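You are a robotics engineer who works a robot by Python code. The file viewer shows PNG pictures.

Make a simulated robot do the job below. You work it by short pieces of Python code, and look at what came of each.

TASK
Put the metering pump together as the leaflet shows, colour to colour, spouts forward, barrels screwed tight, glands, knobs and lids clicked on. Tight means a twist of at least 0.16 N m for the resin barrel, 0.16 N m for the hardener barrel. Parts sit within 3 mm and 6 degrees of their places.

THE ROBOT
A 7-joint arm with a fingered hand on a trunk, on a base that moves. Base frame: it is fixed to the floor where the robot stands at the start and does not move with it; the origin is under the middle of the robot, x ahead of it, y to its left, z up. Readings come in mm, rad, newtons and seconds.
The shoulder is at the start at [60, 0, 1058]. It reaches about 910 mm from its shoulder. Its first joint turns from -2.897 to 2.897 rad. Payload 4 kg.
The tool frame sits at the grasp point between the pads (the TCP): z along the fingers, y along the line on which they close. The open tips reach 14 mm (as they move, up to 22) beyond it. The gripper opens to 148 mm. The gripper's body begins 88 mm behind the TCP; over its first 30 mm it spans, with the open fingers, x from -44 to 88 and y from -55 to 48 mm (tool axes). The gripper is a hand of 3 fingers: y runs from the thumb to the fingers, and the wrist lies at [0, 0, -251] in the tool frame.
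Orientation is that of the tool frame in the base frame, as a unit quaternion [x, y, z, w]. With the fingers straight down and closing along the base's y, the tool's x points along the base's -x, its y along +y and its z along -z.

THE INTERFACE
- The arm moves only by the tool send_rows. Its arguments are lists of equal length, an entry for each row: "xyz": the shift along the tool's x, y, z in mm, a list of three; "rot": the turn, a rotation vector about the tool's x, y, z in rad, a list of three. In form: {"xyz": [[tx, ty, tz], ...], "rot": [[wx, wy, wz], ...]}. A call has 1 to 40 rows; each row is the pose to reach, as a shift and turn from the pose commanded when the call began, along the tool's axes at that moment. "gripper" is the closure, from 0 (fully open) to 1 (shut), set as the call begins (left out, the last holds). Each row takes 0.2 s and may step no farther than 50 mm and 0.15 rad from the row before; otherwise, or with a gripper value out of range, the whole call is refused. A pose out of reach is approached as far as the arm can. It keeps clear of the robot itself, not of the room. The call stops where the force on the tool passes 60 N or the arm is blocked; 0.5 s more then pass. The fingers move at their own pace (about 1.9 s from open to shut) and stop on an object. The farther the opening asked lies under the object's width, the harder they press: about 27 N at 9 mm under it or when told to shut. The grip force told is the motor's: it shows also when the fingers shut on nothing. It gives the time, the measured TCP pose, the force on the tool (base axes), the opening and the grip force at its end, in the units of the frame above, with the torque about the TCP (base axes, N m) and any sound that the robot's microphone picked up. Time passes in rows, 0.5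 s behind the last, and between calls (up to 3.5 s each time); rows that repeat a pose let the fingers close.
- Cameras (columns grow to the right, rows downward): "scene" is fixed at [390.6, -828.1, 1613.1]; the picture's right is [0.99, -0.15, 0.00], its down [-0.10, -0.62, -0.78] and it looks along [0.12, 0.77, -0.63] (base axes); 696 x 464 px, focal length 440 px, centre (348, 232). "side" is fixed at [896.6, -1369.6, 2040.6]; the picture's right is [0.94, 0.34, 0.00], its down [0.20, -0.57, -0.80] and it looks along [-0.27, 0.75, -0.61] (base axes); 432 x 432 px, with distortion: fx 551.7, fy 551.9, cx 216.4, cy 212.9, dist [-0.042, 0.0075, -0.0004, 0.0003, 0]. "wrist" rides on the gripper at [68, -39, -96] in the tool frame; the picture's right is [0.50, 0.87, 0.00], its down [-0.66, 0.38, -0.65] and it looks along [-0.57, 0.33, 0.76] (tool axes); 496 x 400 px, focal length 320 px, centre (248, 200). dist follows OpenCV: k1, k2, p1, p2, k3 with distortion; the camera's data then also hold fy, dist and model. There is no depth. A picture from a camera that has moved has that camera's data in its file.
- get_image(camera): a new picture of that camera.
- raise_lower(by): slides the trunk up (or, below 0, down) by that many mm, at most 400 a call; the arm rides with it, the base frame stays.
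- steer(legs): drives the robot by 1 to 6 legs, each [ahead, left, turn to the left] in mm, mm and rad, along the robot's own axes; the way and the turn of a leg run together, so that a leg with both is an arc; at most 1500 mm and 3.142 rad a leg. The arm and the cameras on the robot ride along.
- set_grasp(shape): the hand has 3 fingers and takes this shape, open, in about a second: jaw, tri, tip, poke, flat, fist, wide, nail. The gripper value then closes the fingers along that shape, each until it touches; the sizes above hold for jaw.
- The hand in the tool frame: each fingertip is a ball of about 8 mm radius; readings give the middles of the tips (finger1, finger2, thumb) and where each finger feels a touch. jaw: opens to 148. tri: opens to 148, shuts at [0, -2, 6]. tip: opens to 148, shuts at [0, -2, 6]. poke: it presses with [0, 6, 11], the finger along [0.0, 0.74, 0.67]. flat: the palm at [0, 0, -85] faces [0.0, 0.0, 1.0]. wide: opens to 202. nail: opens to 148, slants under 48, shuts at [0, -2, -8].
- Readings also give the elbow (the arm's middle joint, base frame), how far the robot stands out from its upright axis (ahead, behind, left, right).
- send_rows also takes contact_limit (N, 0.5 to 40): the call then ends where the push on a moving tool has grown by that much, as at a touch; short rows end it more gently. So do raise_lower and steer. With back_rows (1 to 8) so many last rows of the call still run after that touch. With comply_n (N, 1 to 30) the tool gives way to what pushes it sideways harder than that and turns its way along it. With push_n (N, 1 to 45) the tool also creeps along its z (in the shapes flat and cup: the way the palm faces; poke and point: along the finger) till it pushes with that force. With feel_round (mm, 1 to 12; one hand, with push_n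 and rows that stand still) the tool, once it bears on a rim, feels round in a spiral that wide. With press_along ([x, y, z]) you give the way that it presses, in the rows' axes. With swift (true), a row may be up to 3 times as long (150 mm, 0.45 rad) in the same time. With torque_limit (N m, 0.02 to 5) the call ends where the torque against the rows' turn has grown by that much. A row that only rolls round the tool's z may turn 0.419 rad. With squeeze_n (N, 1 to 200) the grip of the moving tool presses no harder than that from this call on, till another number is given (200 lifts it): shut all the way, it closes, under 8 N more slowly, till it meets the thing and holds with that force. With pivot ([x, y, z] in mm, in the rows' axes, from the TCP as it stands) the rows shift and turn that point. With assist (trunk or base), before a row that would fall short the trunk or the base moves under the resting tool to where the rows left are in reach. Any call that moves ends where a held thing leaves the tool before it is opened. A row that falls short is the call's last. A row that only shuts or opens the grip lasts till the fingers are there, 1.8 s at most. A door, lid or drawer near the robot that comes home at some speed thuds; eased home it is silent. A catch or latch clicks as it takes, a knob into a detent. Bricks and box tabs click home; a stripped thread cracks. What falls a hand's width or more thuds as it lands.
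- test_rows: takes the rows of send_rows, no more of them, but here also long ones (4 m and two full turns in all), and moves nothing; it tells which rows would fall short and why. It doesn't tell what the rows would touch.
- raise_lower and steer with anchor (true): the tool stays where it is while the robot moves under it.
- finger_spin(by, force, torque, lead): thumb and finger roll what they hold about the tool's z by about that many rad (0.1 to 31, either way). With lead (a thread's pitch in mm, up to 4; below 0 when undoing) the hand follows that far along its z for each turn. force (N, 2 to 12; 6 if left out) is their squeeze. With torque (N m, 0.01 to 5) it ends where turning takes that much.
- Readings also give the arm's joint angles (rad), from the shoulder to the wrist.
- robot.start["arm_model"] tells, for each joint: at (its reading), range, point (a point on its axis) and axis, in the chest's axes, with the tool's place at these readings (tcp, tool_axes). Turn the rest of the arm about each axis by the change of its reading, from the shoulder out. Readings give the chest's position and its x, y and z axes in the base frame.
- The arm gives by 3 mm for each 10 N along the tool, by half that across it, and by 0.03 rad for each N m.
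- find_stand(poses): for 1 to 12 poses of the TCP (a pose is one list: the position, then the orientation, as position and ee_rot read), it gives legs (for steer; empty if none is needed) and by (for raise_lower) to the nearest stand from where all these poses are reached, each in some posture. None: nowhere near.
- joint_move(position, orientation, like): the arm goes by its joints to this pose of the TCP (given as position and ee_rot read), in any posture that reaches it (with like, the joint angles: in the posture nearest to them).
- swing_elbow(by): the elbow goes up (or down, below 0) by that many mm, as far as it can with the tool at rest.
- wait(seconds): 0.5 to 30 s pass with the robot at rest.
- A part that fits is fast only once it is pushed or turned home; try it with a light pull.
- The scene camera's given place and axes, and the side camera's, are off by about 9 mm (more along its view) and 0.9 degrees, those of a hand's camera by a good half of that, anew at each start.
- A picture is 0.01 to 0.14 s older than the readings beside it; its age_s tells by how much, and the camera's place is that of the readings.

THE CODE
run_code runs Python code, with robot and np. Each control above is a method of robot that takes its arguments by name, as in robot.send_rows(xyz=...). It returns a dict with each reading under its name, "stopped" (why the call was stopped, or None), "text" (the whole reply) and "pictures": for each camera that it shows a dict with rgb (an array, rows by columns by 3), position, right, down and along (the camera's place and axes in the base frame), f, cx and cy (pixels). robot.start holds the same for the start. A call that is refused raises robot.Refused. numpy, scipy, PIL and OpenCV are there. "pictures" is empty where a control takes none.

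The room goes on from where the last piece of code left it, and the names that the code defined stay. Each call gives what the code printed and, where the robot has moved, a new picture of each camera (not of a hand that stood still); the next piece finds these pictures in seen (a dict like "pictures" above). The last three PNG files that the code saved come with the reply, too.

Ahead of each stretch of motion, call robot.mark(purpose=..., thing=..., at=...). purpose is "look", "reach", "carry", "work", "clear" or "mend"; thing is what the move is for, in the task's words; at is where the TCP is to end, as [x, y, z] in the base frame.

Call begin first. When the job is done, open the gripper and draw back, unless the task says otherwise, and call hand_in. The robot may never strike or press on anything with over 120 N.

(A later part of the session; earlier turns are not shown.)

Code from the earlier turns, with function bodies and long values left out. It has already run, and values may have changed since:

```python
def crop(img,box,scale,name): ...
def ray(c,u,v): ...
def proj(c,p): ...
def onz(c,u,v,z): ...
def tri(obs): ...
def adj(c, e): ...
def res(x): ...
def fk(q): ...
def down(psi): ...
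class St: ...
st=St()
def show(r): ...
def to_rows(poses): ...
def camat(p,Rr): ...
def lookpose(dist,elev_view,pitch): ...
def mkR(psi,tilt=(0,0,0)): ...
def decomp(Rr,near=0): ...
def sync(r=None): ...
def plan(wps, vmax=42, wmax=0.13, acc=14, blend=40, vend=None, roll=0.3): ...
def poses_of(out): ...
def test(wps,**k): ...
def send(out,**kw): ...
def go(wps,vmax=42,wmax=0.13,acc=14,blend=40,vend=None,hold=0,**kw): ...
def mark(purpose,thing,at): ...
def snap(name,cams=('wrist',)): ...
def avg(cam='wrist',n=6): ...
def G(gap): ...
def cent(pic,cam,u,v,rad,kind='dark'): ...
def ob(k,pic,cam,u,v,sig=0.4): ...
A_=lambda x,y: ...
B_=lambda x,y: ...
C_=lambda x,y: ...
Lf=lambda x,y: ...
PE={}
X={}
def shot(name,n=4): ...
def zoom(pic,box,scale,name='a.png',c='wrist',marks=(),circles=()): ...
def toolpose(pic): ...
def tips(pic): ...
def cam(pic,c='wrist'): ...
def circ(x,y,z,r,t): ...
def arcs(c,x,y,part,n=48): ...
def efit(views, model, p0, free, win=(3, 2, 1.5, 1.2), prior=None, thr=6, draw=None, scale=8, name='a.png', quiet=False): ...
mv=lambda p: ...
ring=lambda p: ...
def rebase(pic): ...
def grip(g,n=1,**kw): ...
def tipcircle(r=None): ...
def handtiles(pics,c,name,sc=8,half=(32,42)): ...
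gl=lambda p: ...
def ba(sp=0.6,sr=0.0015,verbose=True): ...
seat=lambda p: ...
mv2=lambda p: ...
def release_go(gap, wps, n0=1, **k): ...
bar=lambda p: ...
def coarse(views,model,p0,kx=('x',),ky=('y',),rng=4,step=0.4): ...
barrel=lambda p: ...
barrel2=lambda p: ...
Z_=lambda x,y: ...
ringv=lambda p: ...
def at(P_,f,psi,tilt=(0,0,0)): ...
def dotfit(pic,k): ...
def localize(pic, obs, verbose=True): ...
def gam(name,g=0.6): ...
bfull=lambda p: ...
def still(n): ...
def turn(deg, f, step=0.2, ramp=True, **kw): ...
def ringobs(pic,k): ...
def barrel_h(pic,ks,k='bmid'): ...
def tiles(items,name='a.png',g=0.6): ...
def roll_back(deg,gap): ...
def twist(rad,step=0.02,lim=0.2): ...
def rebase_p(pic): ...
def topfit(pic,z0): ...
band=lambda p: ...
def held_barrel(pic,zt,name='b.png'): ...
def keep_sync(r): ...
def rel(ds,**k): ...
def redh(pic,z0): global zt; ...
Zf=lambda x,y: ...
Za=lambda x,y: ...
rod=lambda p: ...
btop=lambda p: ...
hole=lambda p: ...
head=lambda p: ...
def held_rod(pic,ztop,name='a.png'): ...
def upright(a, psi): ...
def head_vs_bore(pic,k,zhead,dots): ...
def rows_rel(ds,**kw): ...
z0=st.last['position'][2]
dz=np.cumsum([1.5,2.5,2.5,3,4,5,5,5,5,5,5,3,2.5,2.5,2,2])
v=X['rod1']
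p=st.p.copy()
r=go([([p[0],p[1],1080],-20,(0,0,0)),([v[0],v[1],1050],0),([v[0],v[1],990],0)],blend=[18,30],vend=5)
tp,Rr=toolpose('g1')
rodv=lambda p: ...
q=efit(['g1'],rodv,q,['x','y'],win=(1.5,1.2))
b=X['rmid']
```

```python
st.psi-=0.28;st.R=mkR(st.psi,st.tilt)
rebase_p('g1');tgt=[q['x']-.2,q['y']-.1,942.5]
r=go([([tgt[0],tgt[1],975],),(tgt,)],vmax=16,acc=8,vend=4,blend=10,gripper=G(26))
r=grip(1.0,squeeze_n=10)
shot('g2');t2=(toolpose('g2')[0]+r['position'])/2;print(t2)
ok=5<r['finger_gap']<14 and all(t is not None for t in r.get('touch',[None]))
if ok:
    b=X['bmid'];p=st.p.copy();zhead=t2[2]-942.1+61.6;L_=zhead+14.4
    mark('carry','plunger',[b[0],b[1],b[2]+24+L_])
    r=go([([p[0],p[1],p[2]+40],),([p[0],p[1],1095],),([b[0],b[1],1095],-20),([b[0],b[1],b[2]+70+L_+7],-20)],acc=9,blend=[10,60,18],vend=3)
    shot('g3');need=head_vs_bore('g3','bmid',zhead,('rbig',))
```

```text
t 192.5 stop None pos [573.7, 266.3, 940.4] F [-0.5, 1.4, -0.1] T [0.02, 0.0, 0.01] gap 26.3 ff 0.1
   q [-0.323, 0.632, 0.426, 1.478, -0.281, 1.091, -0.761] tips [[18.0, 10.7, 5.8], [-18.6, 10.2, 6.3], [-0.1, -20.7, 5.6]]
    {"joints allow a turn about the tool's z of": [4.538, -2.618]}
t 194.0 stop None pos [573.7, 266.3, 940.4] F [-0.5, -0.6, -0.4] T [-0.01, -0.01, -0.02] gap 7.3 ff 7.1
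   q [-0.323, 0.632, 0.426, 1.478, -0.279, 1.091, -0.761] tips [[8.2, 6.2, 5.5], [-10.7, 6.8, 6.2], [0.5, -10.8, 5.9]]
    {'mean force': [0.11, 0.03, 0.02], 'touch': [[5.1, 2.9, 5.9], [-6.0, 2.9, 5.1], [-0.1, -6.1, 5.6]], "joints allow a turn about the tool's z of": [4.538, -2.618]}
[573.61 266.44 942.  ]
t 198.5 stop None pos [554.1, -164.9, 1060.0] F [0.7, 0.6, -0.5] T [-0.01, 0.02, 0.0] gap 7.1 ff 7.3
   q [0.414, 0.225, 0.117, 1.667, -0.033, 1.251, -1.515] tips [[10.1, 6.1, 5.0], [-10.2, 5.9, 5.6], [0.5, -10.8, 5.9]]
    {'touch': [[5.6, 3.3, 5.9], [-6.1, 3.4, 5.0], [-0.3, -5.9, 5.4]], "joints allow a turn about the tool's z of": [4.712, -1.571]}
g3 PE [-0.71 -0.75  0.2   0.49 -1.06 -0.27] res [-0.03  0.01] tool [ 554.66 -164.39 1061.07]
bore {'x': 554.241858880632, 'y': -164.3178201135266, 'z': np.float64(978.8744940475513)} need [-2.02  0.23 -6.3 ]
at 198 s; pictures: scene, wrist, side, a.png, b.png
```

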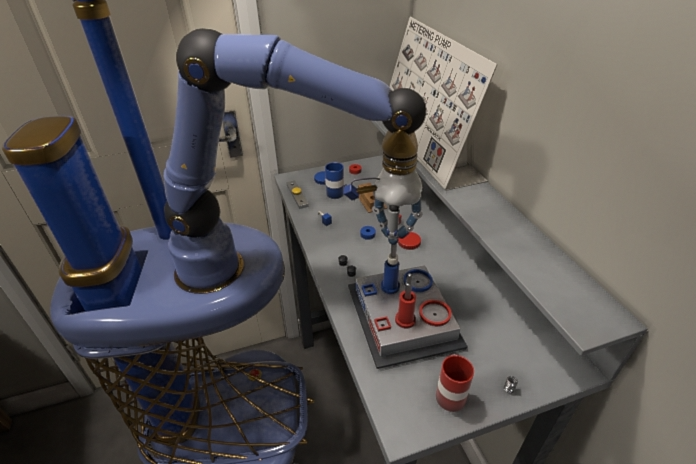

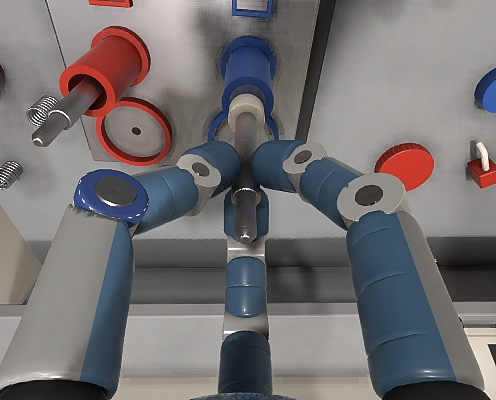

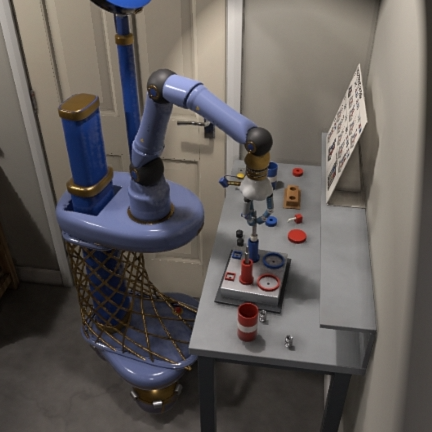

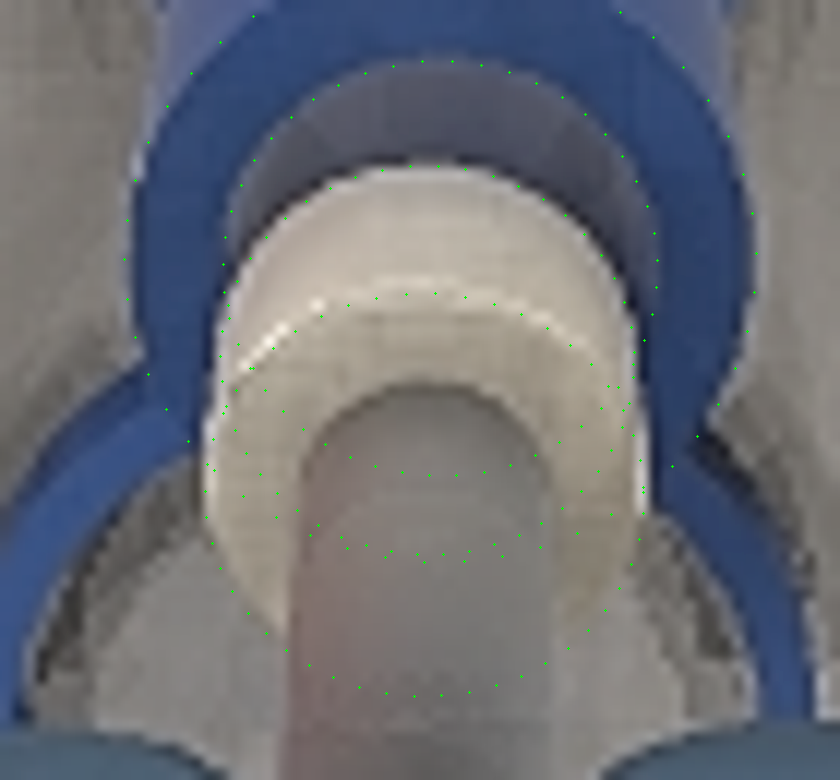

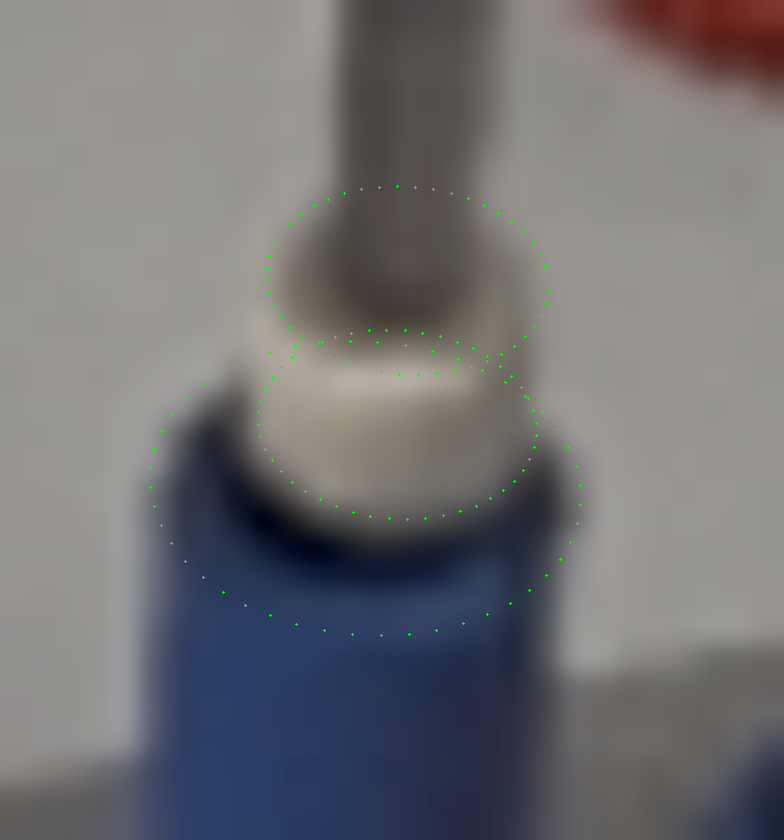

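```python
z0=st.last['position'][2]
dz=np.cumsum([1.0,2.0,2.5,3,4,5,5,5,5,5,5,3.5,2.5,2.5,2,2,2])
r=rows_rel([[-1.6,0.3,-z] for z in dz],contact_limit=3)
print('went',z0-r['position'][2])
shot('g4');zoom('g4',(190,50,310,270),4)
```

```text
t 202.5 stop stopped in row 17: the force on the tool changed by as much as was asked; the commanded pose now lies on the row's line, as far along as the tool got pos [552.8, -164.7, 1009.4] F [-0.1, -0.6, 1.0] T [0.0, 0.02, 0.0] gap 7.5 ff 8.3
   q [0.412, 0.264, 0.113, 1.78, -0.038, 1.098, -1.508] tips [[9.1, 6.3, 6.6], [-11.0, 5.4, 5.1], [0.5, -10.8, 5.9]]
    {'touch': [[4.9, 3.0, 5.9], [-5.4, 3.0, 5.3], [0.8, -5.9, 6.1]], "joints allow a turn about the tool's z of": [4.712, -1.571], 'stopped in row 17': "the force on the tool changed by as much as was asked; the commanded pose now lies on the row's line, as far along as the tool got"}
went 50.60000000000002
at 202 s; pictures: scene, wrist, side, a.png
```

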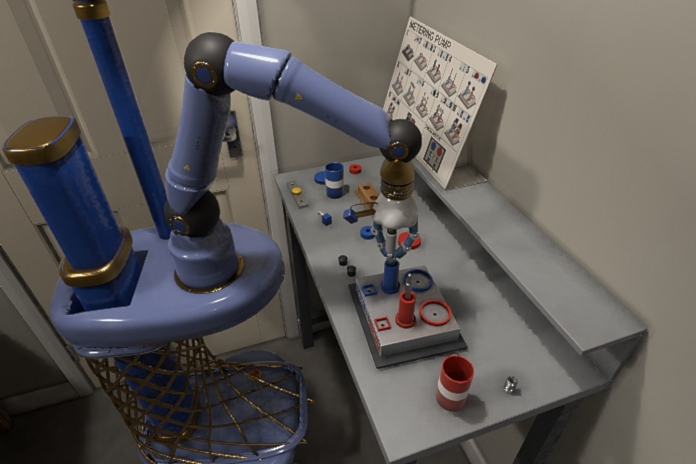

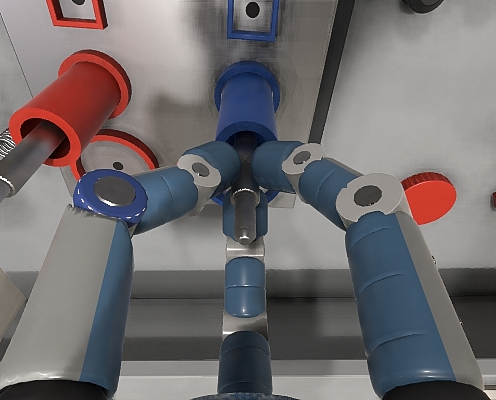

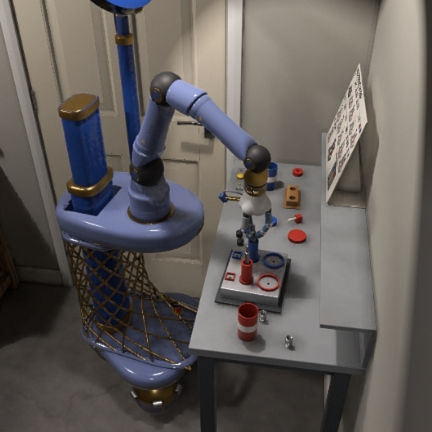

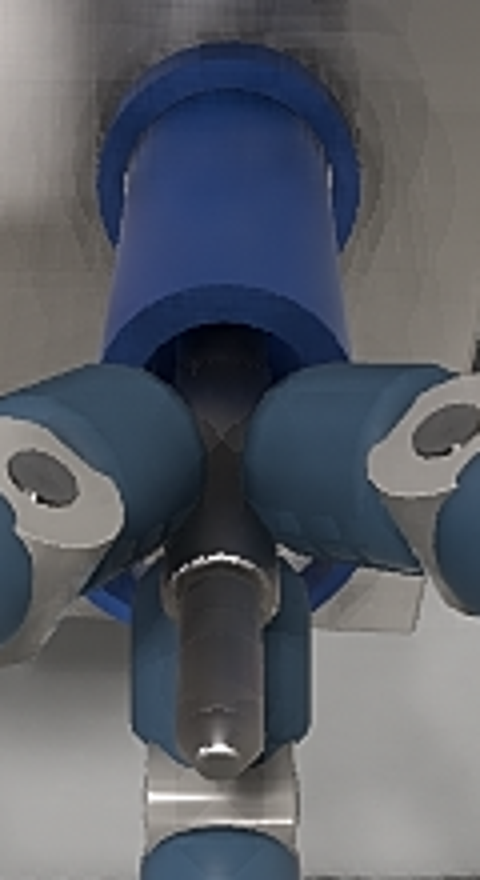

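```python
print('tube tip',tri([(cam('a1'),767/3,265/3),(cam('a2'),60+1220/4,468/4),(cam('e1'),315,224)]))
v=X['bgland'];p=st.p.copy()
mark('clear','plunger',[p[0],p[1],1070])
r=grip(G(30));sync()
mark('reach','blue gland',[v[0],v[1],875.3])
r=go([([p[0],p[1],1078],-22,(0,0,0)),([v[0],v[1],1040],-55),([v[0],v[1],905],-55)],blend=[16,60],vend=5,gripper=G(56))
shot('h1');tp,Rr=toolpose('h1');print(tp,decomp(Rr))
gl=lambda p:[(p['x'],p['y'],p['z'],p['ri'],'all'),(p['x'],p['y'],p['z'],p['r'],'all'),(p['x'],p['y'],p['z']-p['h'],p['r'],(-65,65))]
q=coarse(['h1'],gl,dict(x=v[0],y=v[1],z=v[2],ri=6.7,r=20.4,h=15),rng=2.4);q=efit(['h1'],gl,q,['x','y','ri','r','h'],win=(1.5,1.2))
qall=efit(['h1','a1','a2','a3'],gl,q,['x','y','z','ri','r','h'],win=(1.5,1.2),draw=False)
```

```text
tube tip (array([600.15,  89.68, 871.6 ]), [1.2423366964861957, 0.5455696505220438, 1.5967400724443865])
t 203.8 stop None pos [552.8, -164.7, 1009.1] F [0.5, -1.3, 0.0] T [0.01, 0.0, -0.02] gap 29.4 ff 0.1
   q [0.412, 0.264, 0.115, 1.78, -0.038, 1.098, -1.508] tips [[18.6, 10.8, 5.2], [-19.8, 11.3, 5.0], [0.8, -23.1, 5.9]]
    {'mean force': [0.0, 0.31, 0.85], "joints allow a turn about the tool's z of": [4.712, -1.571]}
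t 207.0 stop None pos [544.9, 77.7, 903.8] F [0.7, -0.3, 0.1] T [-0.05, -0.01, -0.02] gap 56.5 ff 0.1
   q [-0.061, 0.387, 0.248, 1.977, -0.134, 0.792, -0.222] tips [[31.2, 17.9, 5.8], [-31.1, 18.2, 6.0], [-0.6, -36.0, 5.8]]
    {"joints allow a turn about the tool's z of": [4.189, -3.491]}
[545.48  78.31 905.9 ] (np.float64(-55.25609129848198), array([-0., -0., -0.]))
{'x': 546.02, 'y': 77.35, 'ri': 6.74, 'r': 20.63, 'h': 15.07} n 116 med 0.11
{'x': 545.78, 'y': 77.36, 'z': 875.26, 'ri': 6.73, 'r': 20.57, 'h': 15.01} n 274 med 0.32
at 207 s; pictures: scene, wrist, side, a.png
```

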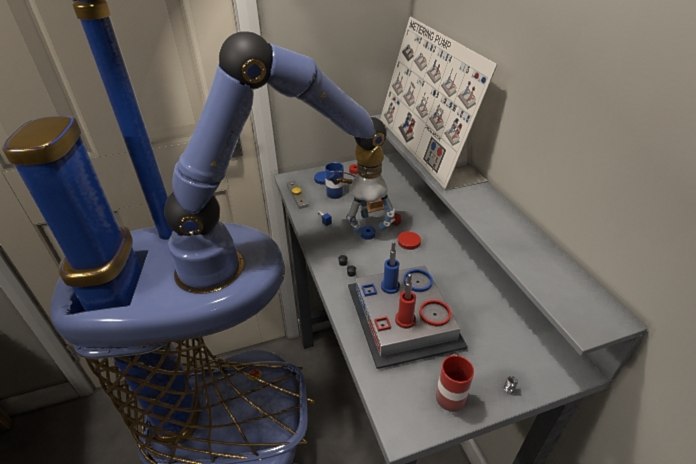

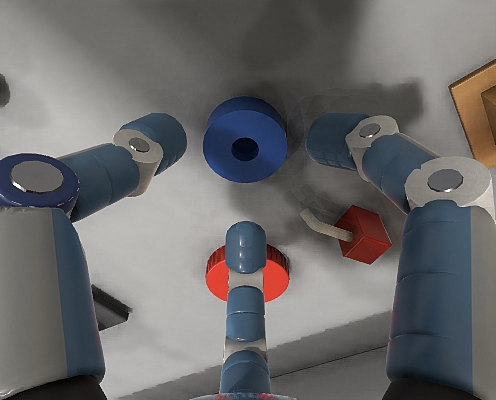

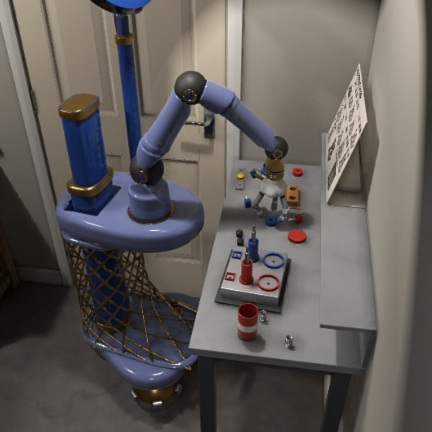

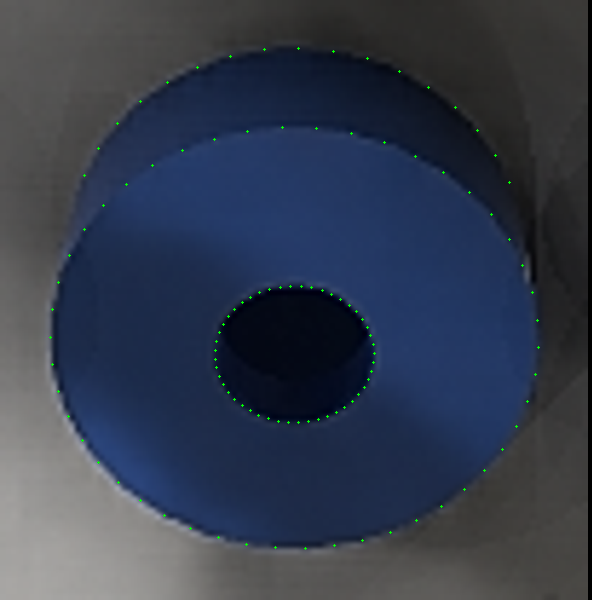

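```python
r=rel([[0,-0.7,-29.2]],vmax=14,acc=7,vend=3,gripper=G(52))
r=grip(1.0,squeeze_n=20)
pg=dict(ri=6.7,r=20.45,h=15)
def held_round(pic,model,p0,zt,rng=2.4,free=('x','y','z'),name='c.png',draw=None):
    tp,Rr=toolpose(pic);q=coarse([pic],model,dict(p0,x=tp[0],y=tp[1],z=tp[2]+zt),rng=rng);q=efit([pic],model,q,list(free),win=(2,1.5,1.2,1.2),name=name,draw=draw,quiet=True)
    t=np.array([q['x'],q['y'],q['z']]);f=Rr.inv().apply(t-tp);print(pic,'held top in tool',f,'world',t);return t,f
glh=lambda p:[(p['x'],p['y'],p['z'],p['ri'],'all'),(p['x'],p['y'],p['z'],p['r'],(-30,30)),(p['x'],p['y'],p['z'],p['r'],(85,275))]
shot('h2');t,f=held_round('h2',glh,pg,0)
ok=33<r['finger_gap']<43 and all(t is not None for t in r.get('touch',[None]))
if ok:
    b=X['bmid'];sync();p=st.p.copy()
    mark('carry','blue gland',[b[0],b[1],985])
    r=go([([p[0],p[1],p[2]+60],-55,(0,0,0)),([b[0],b[1]+110,1075],),([b[0],b[1],1078],),([b[0],b[1],1061],)],blend=[40,60,14],vend=3)
    shot('h3');t,f=held_round('h3',glh,pg,-f[2]);zoom('h3',(170,50,330,240),6)
    zoom('h3',(370,215,420,300),12,'b.png','scene',circles=[(b[0],b[1],b[2]+70,16),(b[0],b[1],1036,2.2),(*t,20.4),(t[0],t[1],t[2]-15,20.4)]);gam('b.png',.8)
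```

```text
t 208.2 stop None pos [545.5, 76.6, 875.1] F [0.3, -0.1, 0.1] T [0.04, -0.02, -0.02] gap 50.4 ff 0.1
   q [-0.07, 0.445, 0.232, 1.998, -0.157, 0.714, -0.208] tips [[28.8, 17.3, 5.7], [-28.9, 15.9, 6.6], [0.1, -33.8, 6.5]]
    {'touch': [[29.4, 15.4, 15.5], None, None], "joints allow a turn about the tool's z of": [4.189, -3.491]}
t 209.3 stop None pos [545.5, 76.9, 875.3] F [0.2, -0.7, 0.4] T [0.05, 0.01, 0.0] gap 35.2 ff 20.0
   q [-0.07, 0.445, 0.232, 1.998, -0.157, 0.714, -0.206] tips [[21.6, 13.3, 4.6], [-20.8, 12.5, 6.1], [0.3, -25.6, 5.7]]
    {'mean force': [-0.15, 0.22, 0.64], 'touch': [[17.5, 11.0, 4.8], [-17.6, 8.9, 6.4], [1.4, -20.8, 6.0]], "joints allow a turn about the tool's z of": [4.189, -3.491]}
h2 held top in tool [-0.21 -0.49  0.07] world [545.43  76.41 877.27]
t 212.0 stop None pos [554.5, -166.7, 1058.9] F [-0.4, 1.5, -0.6] T [0.01, -0.03, 0.01] gap 35.8 ff 19.9
   q [0.379, 0.234, 0.065, 1.656, -0.009, 1.257, -0.929] tips [[21.6, 13.3, 4.6], [-20.8, 12.5, 6.1], [-0.1, -25.3, 5.4]]
    {'touch': [[17.9, 11.1, 4.5], [-17.5, 8.8, 6.1], [0.1, -20.0, 4.9]], "joints allow a turn about the tool's z of": [4.014, -2.094]}
h3 held top in tool [-0.29  0.18 -0.  ] world [ 556.89 -165.61 1060.37]
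at 212 s; pictures: scene, wrist, side, c.png, a.png, b.png
```

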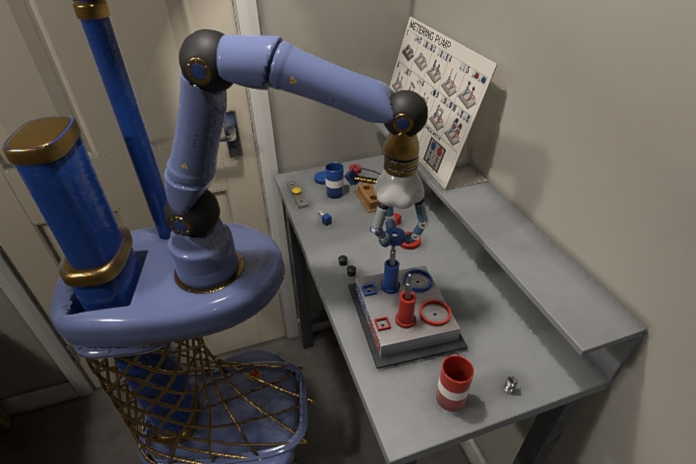

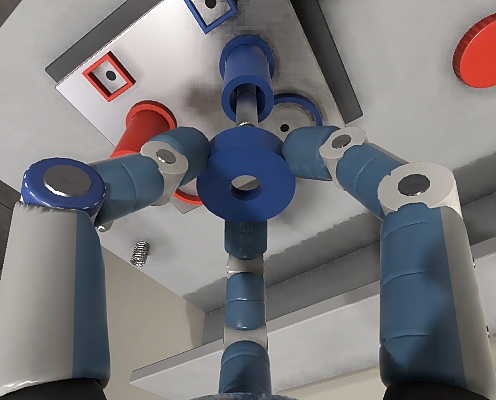

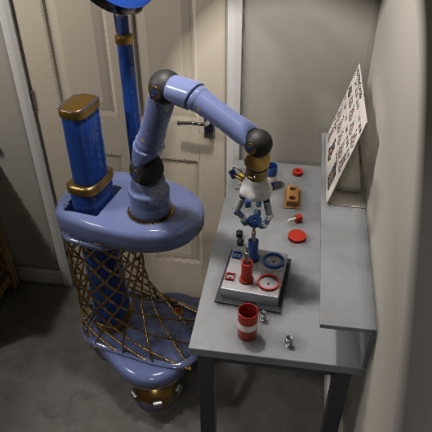

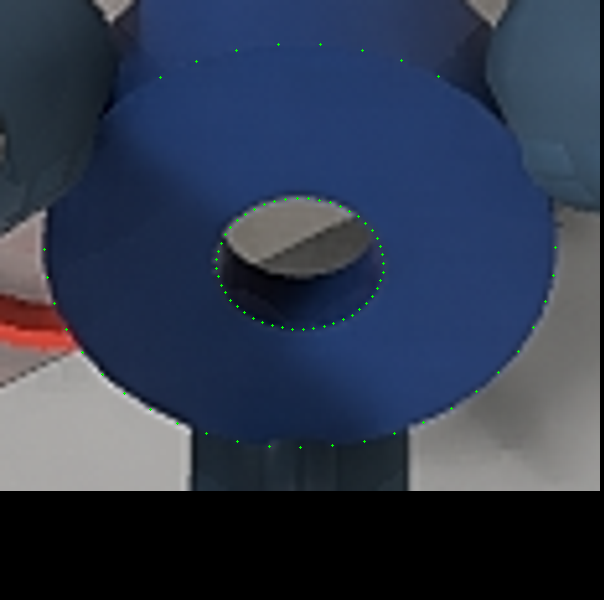

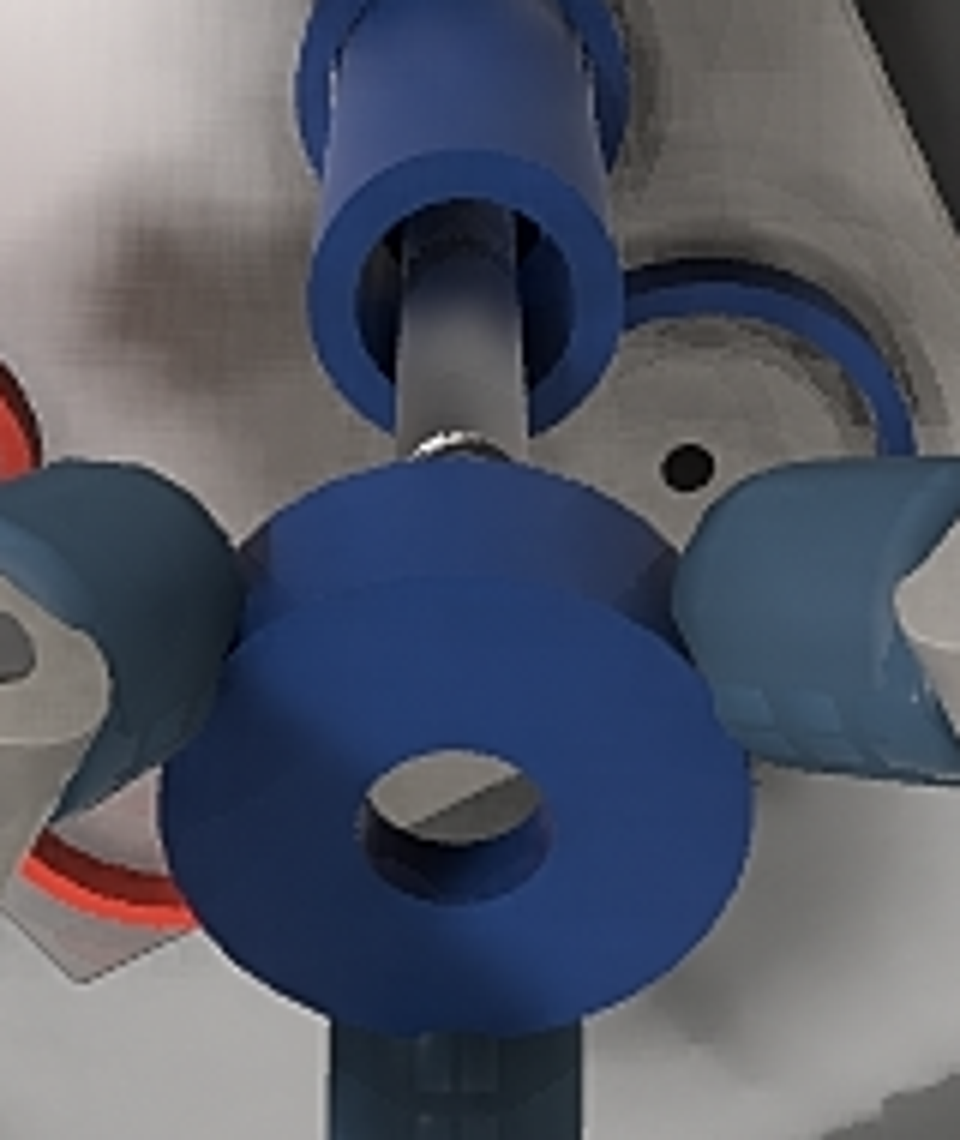

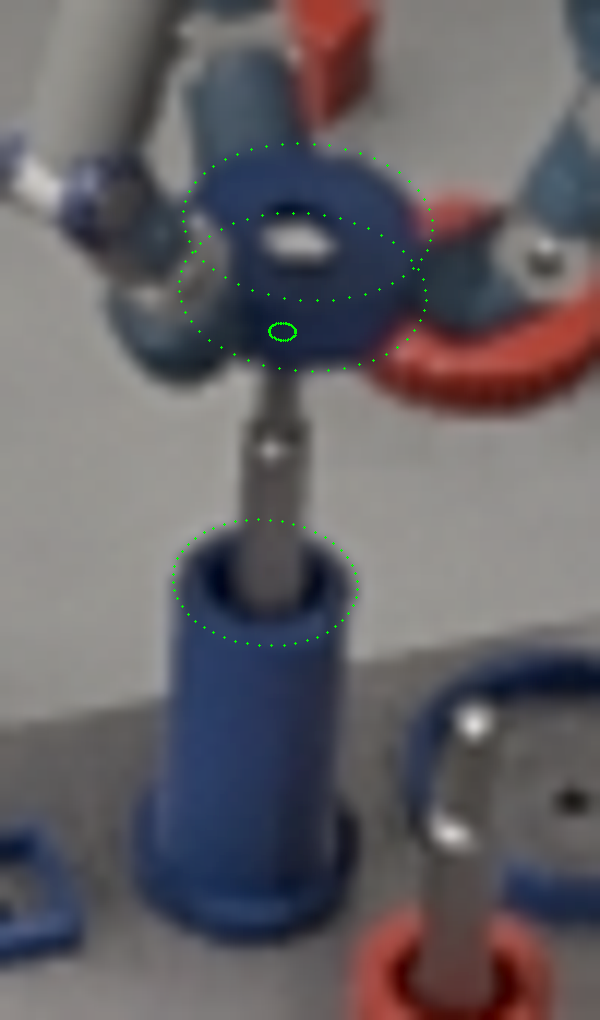

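```python
def ringfit(pic,k,dz,r_,part,rng=2.4):
    x,y,z=X[k];m=lambda p:[(p['x'],p['y'],p['z'],rr,pp) for rr,pp in zip(r_,part)]
    q=coarse([pic],m,dict(x=x,y=y,z=z+dz),rng=rng);q=efit([pic],m,q,['x','y'],win=(1.5,1.2),draw=False,quiet=True);return np.array([q['x'],q['y'],q['z']])
def loc(pic,dots,extra={}):
    obs={}
    for k in dots:
        u=proj(cam(pic),X[k])
        if 9<u[0]<487 and 9<u[1]<391: obs[k]=dotfit(pic,k)[0]
    obs.update(extra);localize(pic,obs)
loc('h3',('rsq','bbig'))
bt=ringfit('h3','bmid',70,(11,15.95),((-120,120),(-140,140)));print('barrel top',bt)
t,f=held_round('h3',glh,pg,0,draw=False)
print('need',bt-t)
zoom('h3',(215,70,280,135),14,circles=[(*bt,11),(*bt,16),(bt[0],bt[1],1014.2,6),(bt[0],bt[1],1014.2,4.3)]);gam('a.png',.8)
```

```text
h3 PE [-1.04 -0.34 -0.23 -0.16 -1.24 -1.11] res [-0.12  0.05  0.1   0.01] tool [ 555.71 -166.41 1060.34]
barrel top [ 554.16 -164.58  978.87]
h3 held top in tool [-0.29  0.17 -0.01] world [ 556.02 -166.54 1060.34]
need [ -1.86   1.96 -81.47]
at 212 s; pictures: a.png
```

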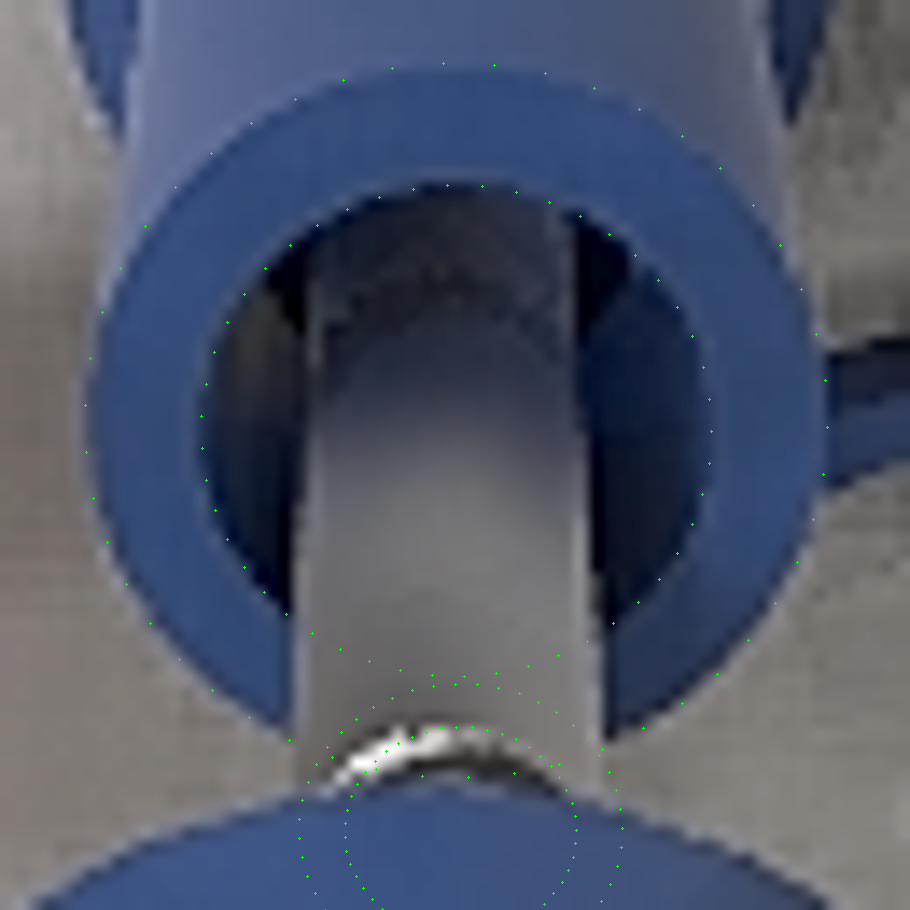

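```python
b=X['rmid']
zoom('g3',(20,60,120,160),9,circles=[(b[0],b[1],b[2]+70,16),(b[0],b[1],1036.3,2.2),(b[0],b[1],1014.5,6)]);gam('a.png',.8)
print('red tip',tri([(cam('g3'),37.5,143),(cam('g1','scene'),385+298/12,245+360/12),(cam('h3','scene'),370+474/12,215+718/12)]))
b=X['bmid']
zoom('h1',(380,235,420,300),16,'b.png','scene',circles=[(b[0],b[1],b[2]+70,16),(b[0],b[1],1036.3,2.2),(b[0],b[1],1014.5,6),(X['rmid'][0],X['rmid'][1],1036.3,2.2),(X['rmid'][0],X['rmid'][1],1014.5,6)]);gam('b.png',.8)
```

```text
red tip (array([ 564.73, -259.8 , 1037.32]), [0.5565661776907495, 0.3203044055534411, 0.5295920499260093])
at 212 s; pictures: a.png, b.png
```

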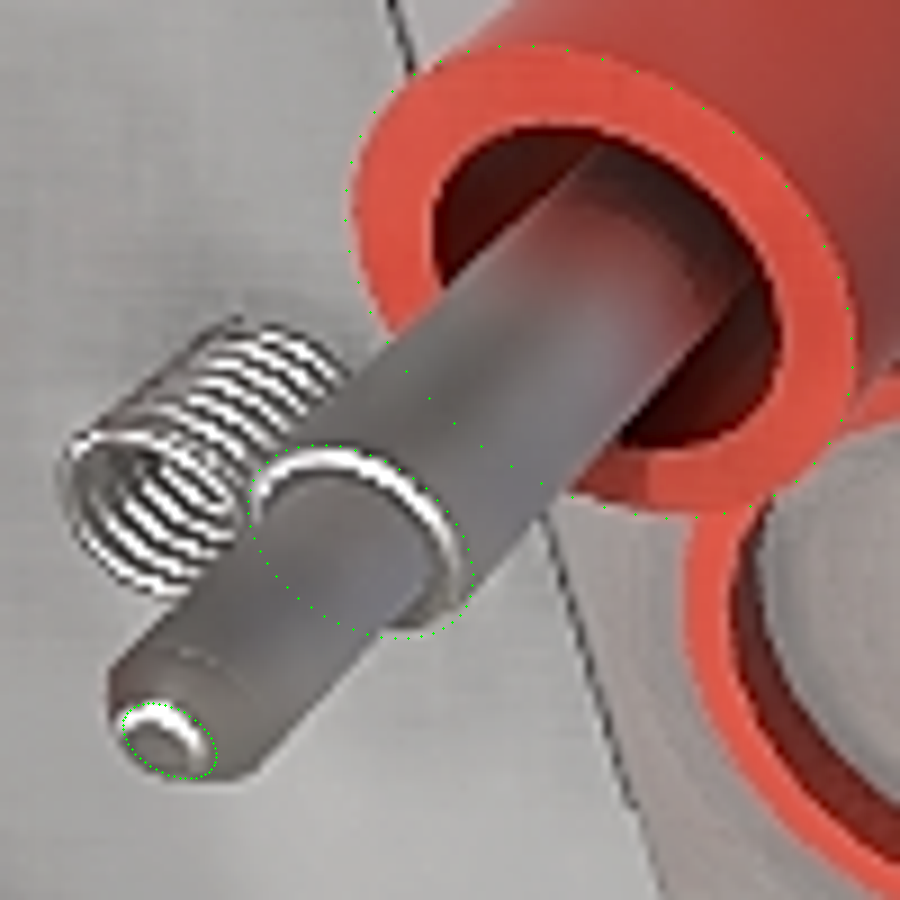

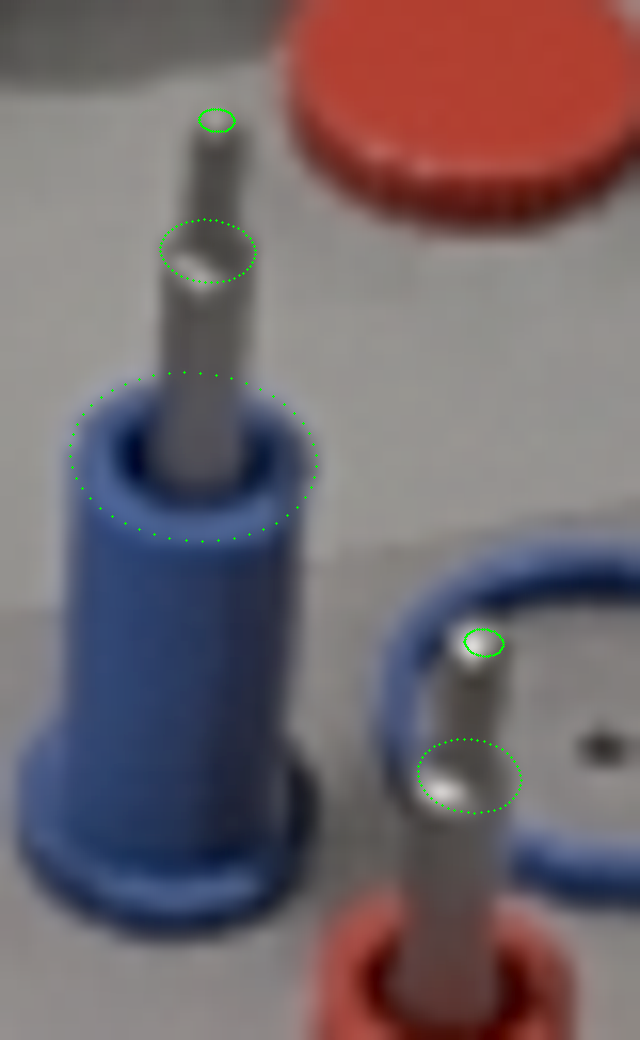

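```python
dz=np.cumsum([2,4,5,5,5,5,5,4,2])
r=rows_rel([[-1.16,1.26,-z] for z in dz],contact_limit=2.5)
shot('h4');loc('h4',('rsq','bsq'))
bt=ringfit('h4','bmid',70,(15.95,),((-70,70),));t,f=held_round('h4',lambda p:glh(p)[1:],pg,0,free=('x','y'),draw=False);print('need',bt-t)
zoom('h4',(205,140,285,230),11,circles=[(*t,6.7),(t[0],t[1],1036.6,2.2),(t[0],t[1],t[2],4.3)]);gam('a.png',.7)
```

```text
t 214.2 stop None pos [553.1, -163.9, 1022.9] F [-0.3, -0.1, -0.2] T [-0.02, 0.02, 0.02] gap 35.8 ff 20.0
   q [0.375, 0.255, 0.065, 1.745, -0.01, 1.148, -0.923] tips [[21.6, 13.3, 4.6], [-20.8, 12.5, 6.1], [-0.1, -25.3, 5.4]]
    {'touch': [[17.4, 11.3, 5.2], [-17.5, 9.0, 6.0], [-0.2, -19.7, 4.7]], "joints allow a turn about the tool's z of": [4.014, -2.269]}
h4 PE [-0.06  0.94  0.52 -1.81 -1.11  0.67] res [-0.11 -0.05  0.09  0.12] tool [ 553.53 -164.17 1023.51]
h4 held top in tool [-0.28  0.21 -0.  ] world [ 553.86 -164.28 1023.51]
need [  0.25  -0.63 -44.64]
at 214 s; pictures: scene, wrist, side, a.png
```

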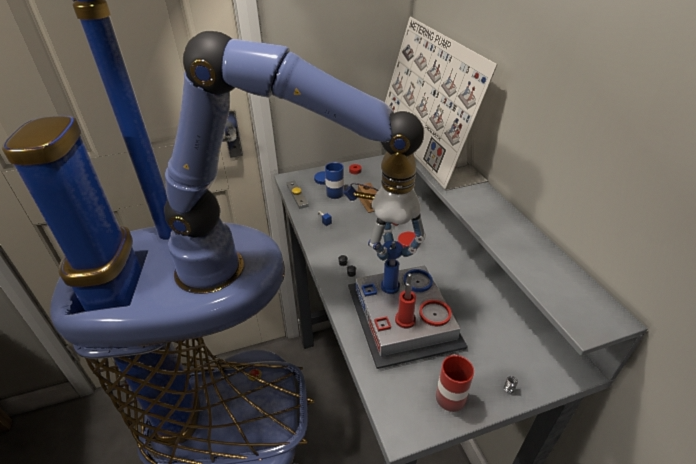

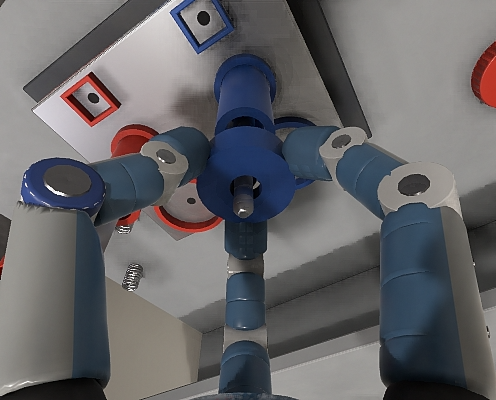

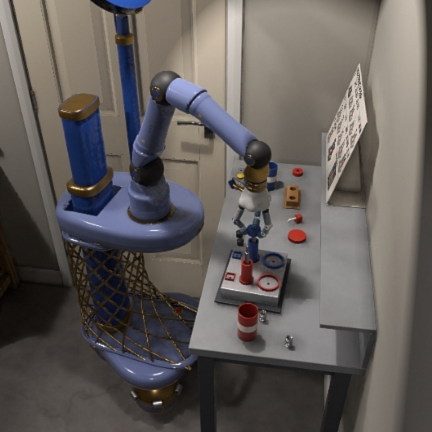

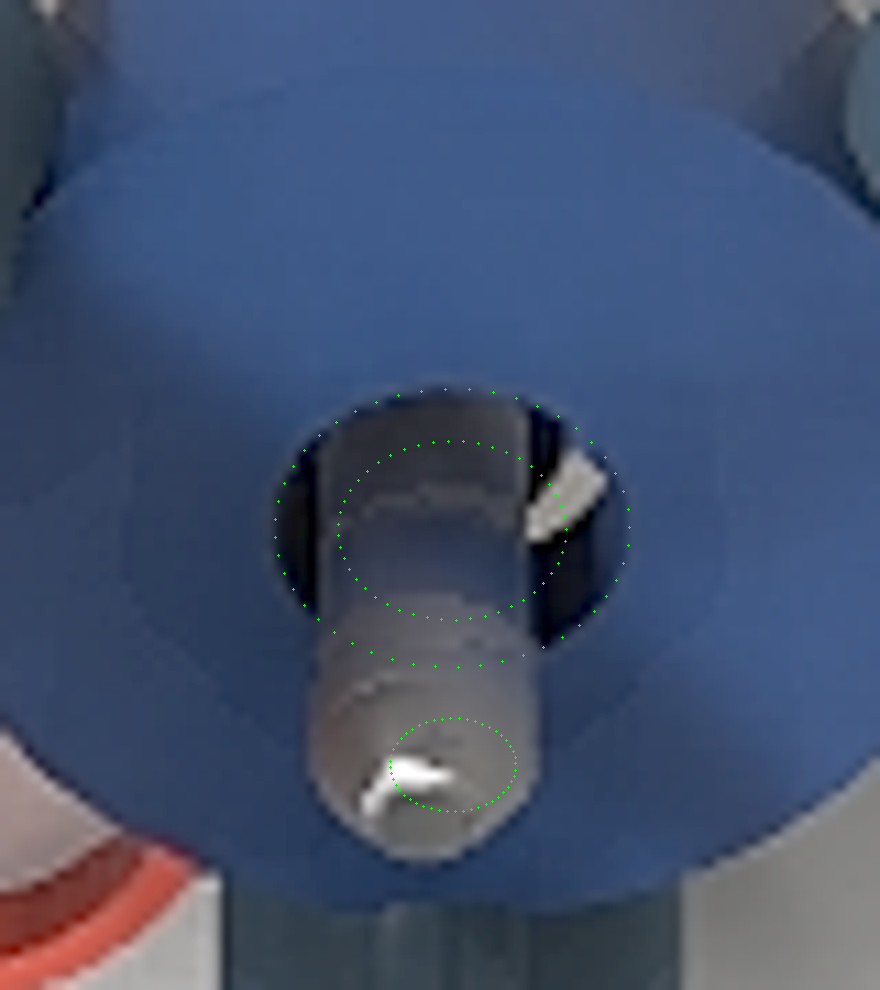

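```python
r=rows_rel([[.75,-1.15,-1],[.75,-1.15,-3.5],[.75,-1.15,-6],[.7,-1.1,-9],[.55,-.9,-13],[.4,-.75,-18],[.25,-.63,-22.5],[.25,-.63,-25],[.25,-.63,-26.3]],contact_limit=2.5)
shot('h5');loc('h5',('rsq','bsq'))
def barrel_axis(pic,k):
    # the socket ring's near edge and the barrel's near foot, seen past the held part
    x,y,z=X[k];m=lambda p:[(p['x'],p['y'],z+7.7,20.8,(-90,90)),(p['x'],p['y'],z,20.8,(-40,40)),(p['x'],p['y'],z+7.7,16.2,(-60,60))]
    q=coarse([pic],m,dict(x=x,y=y),rng=2);q=efit([pic],m,q,['x','y'],win=(1.5,1.2),draw=False,quiet=True);return np.array([q['x'],q['y'],z+70])
bt=barrel_axis('h5','bmid');t,f=held_round('h5',lambda p:glh(p)[1:],pg,0,free=('x','y'),draw=False);print('axis',bt,'need',bt-t)
zoom('h5',(180,60,320,250),6,circles=[(*t,20.45),(*bt,16)]);gam('a.png',.7)
zoom('h5',(372,240,412,300),16,'b.png','scene');gam('b.png',.8)
```

```text
t 216.5 stop None pos [553.1, -165.8, 997.6] F [-0.5, 0.0, -0.3] T [0.01, 0.01, 0.01] gap 35.8 ff 20.5
   q [0.375, 0.281, 0.063, 1.792, -0.012, 1.073, -0.923] tips [[21.6, 13.3, 4.6], [-20.8, 12.5, 6.1], [-0.1, -25.3, 5.4]]
    {'touch': [[16.7, 11.1, 5.1], [-16.7, 9.0, 6.4], [-0.2, -20.3, 5.6]], "joints allow a turn about the tool's z of": [4.887, -2.269]}
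h5 PE [ 0.   -0.31  1.02  0.05 -0.33  1.78] res [-0.03 -0.13  0.05  0.12] tool [ 553.66 -165.15  998.4 ]
h5 held top in tool [-0.34  0.18 -0.  ] world [ 554.   -165.32  998.4 ]
axis [ 554.07 -164.75  978.87] need [  0.06   0.57 -19.53]
at 217 s; pictures: scene, wrist, side, a.png, b.png
```

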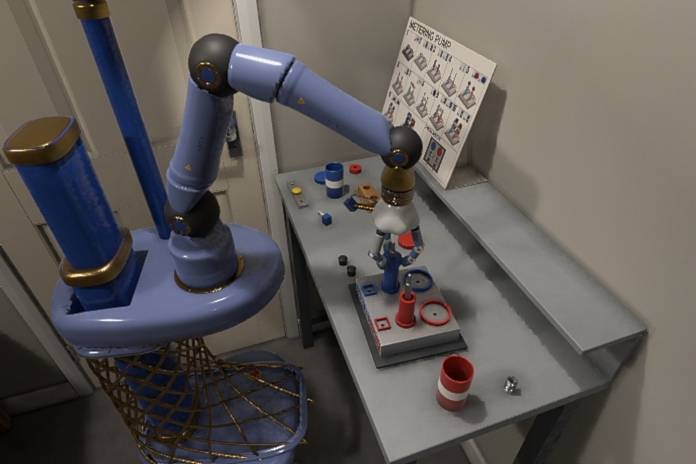

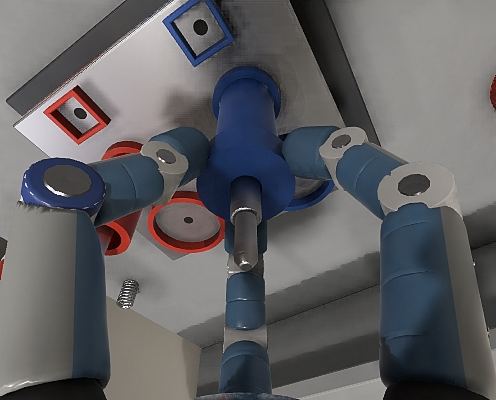

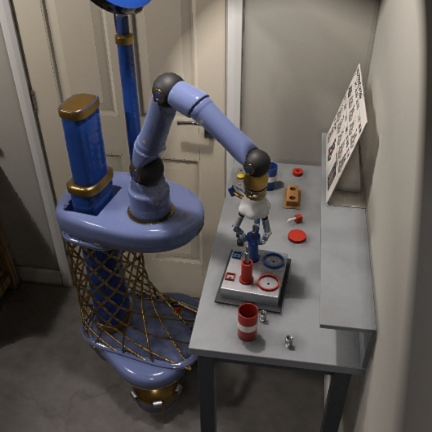

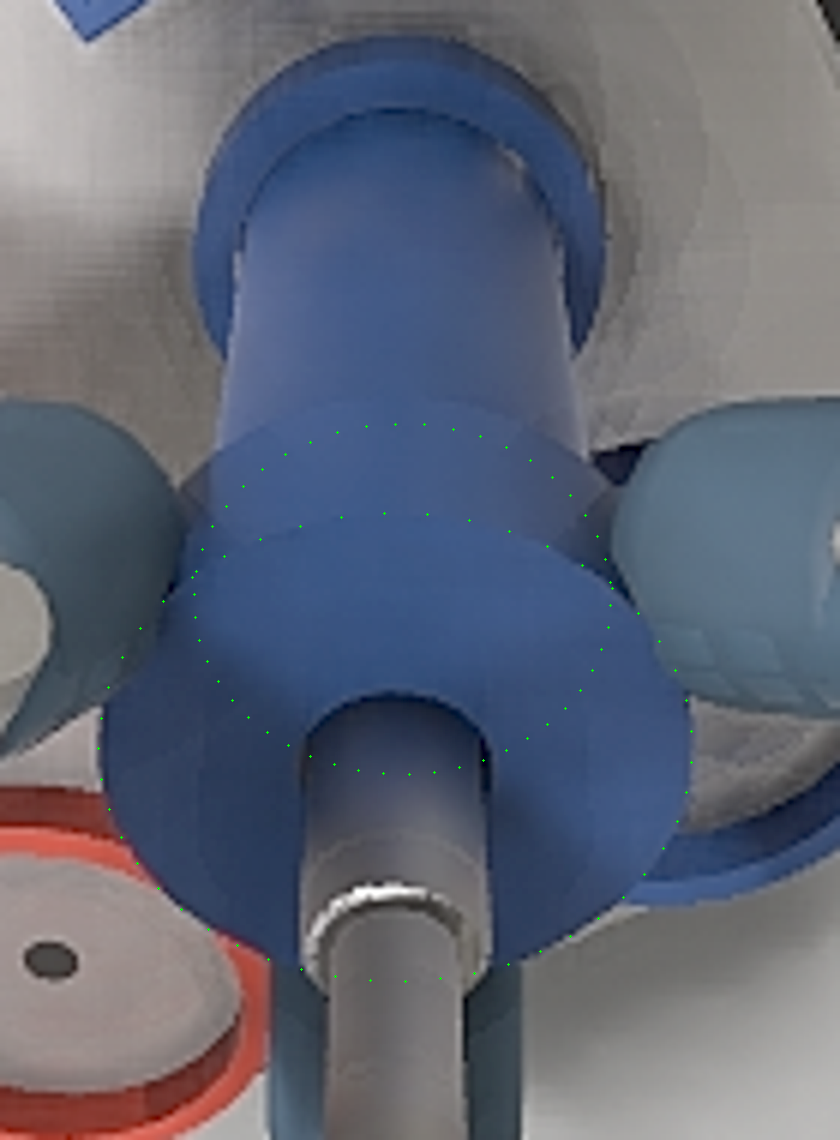

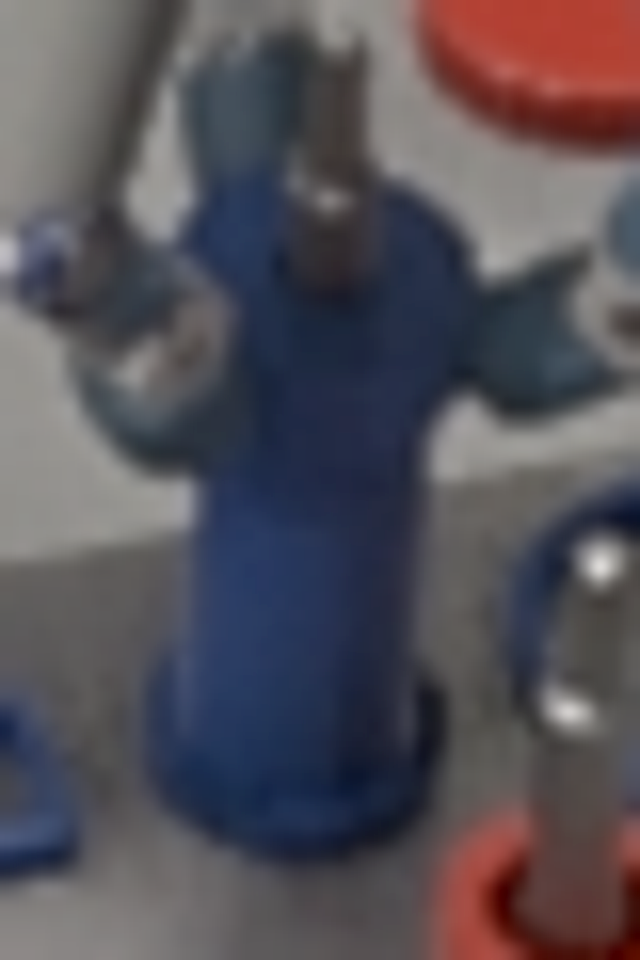

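```python
mark('work','blue gland',[554,-164.7,985])
z0=st.last['position'][2]
r=rows_rel([[0.06,0.55,-z] for z in np.cumsum([1,2,2,2,2,2,2,2])],contact_limit=5)
print('went',z0-r['position'][2]);print(r['text'])
```

```text
t 218.9 stop stopped in row 8: the force on the tool changed by as much as was asked; the commanded pose now lies on the row's line, as far along as the tool got pos [554.1, -165.5, 984.7] F [0.6, -0.7, -0.3] T [-0.03, -0.02, -0.01] gap 36.0 ff 20.1
   q [0.372, 0.297, 0.063, 1.812, -0.016, 1.037, -0.92] tips [[21.6, 13.3, 4.6], [-20.2, 12.5, 5.0], [-0.1, -25.3, 5.4]]
    {'touch': [[17.1, 10.6, 4.9], [-16.5, 9.3, 5.3], [0.5, -19.4, 5.0]], "joints allow a turn about the tool's z of": [4.887, -2.269], 'heard': 'snap', 'stopped in row 8': "the force on the tool changed by as much as was asked; the commanded pose now lies on the row's line, as far along as the tool got"}
went 12.899999999999977
time_s: 218.9
position: [554.1, -165.5, 984.7]
ee_rot: [0.459, 0.889, 0.002, -0.003]
ft_force: [0.6, -0.7, -0.3]
torque: [-0.03, -0.02, -0.01]
finger_gap: 36.0
finger_force: 20.1
shape: jaw
fingertips: [[21.6, 13.3, 4.6], [-20.2, 12.5, 5.0], [-0.1, -25.3, 5.4]]
touch: [[17.1, 10.6, 4.9], [-16.5, 9.3, 5.3], [0.5, -19.4, 5.0]]
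joint angles: [0.372, 0.297, 0.063, 1.812, -0.016, 1.037, -0.92]
elbow: [270.5, -78.3, 1368.9]
joints allow a turn about the tool's z of: [4.887, -2.269]
trunk travel left (down, up): [-494.0, 96.0]
robot x, y, heading: [82.6, -33.1, -0.003]
stands out: [530.0, 334.0, 320.0, 294.0]
chest position: [86.6, -31.1, 1057.8]
chest axes: [[1.0, -0.0001, -0.0001], [0.0001, 1.0, 0.0001], [0.0001, -0.0001, 1.0]]
heard: snap
stopped in row 8: the force on the tool changed by as much as was asked; the commanded pose now lies on the row's line, as far along as the tool got
at 219 s; pictures: scene, wrist, side
```

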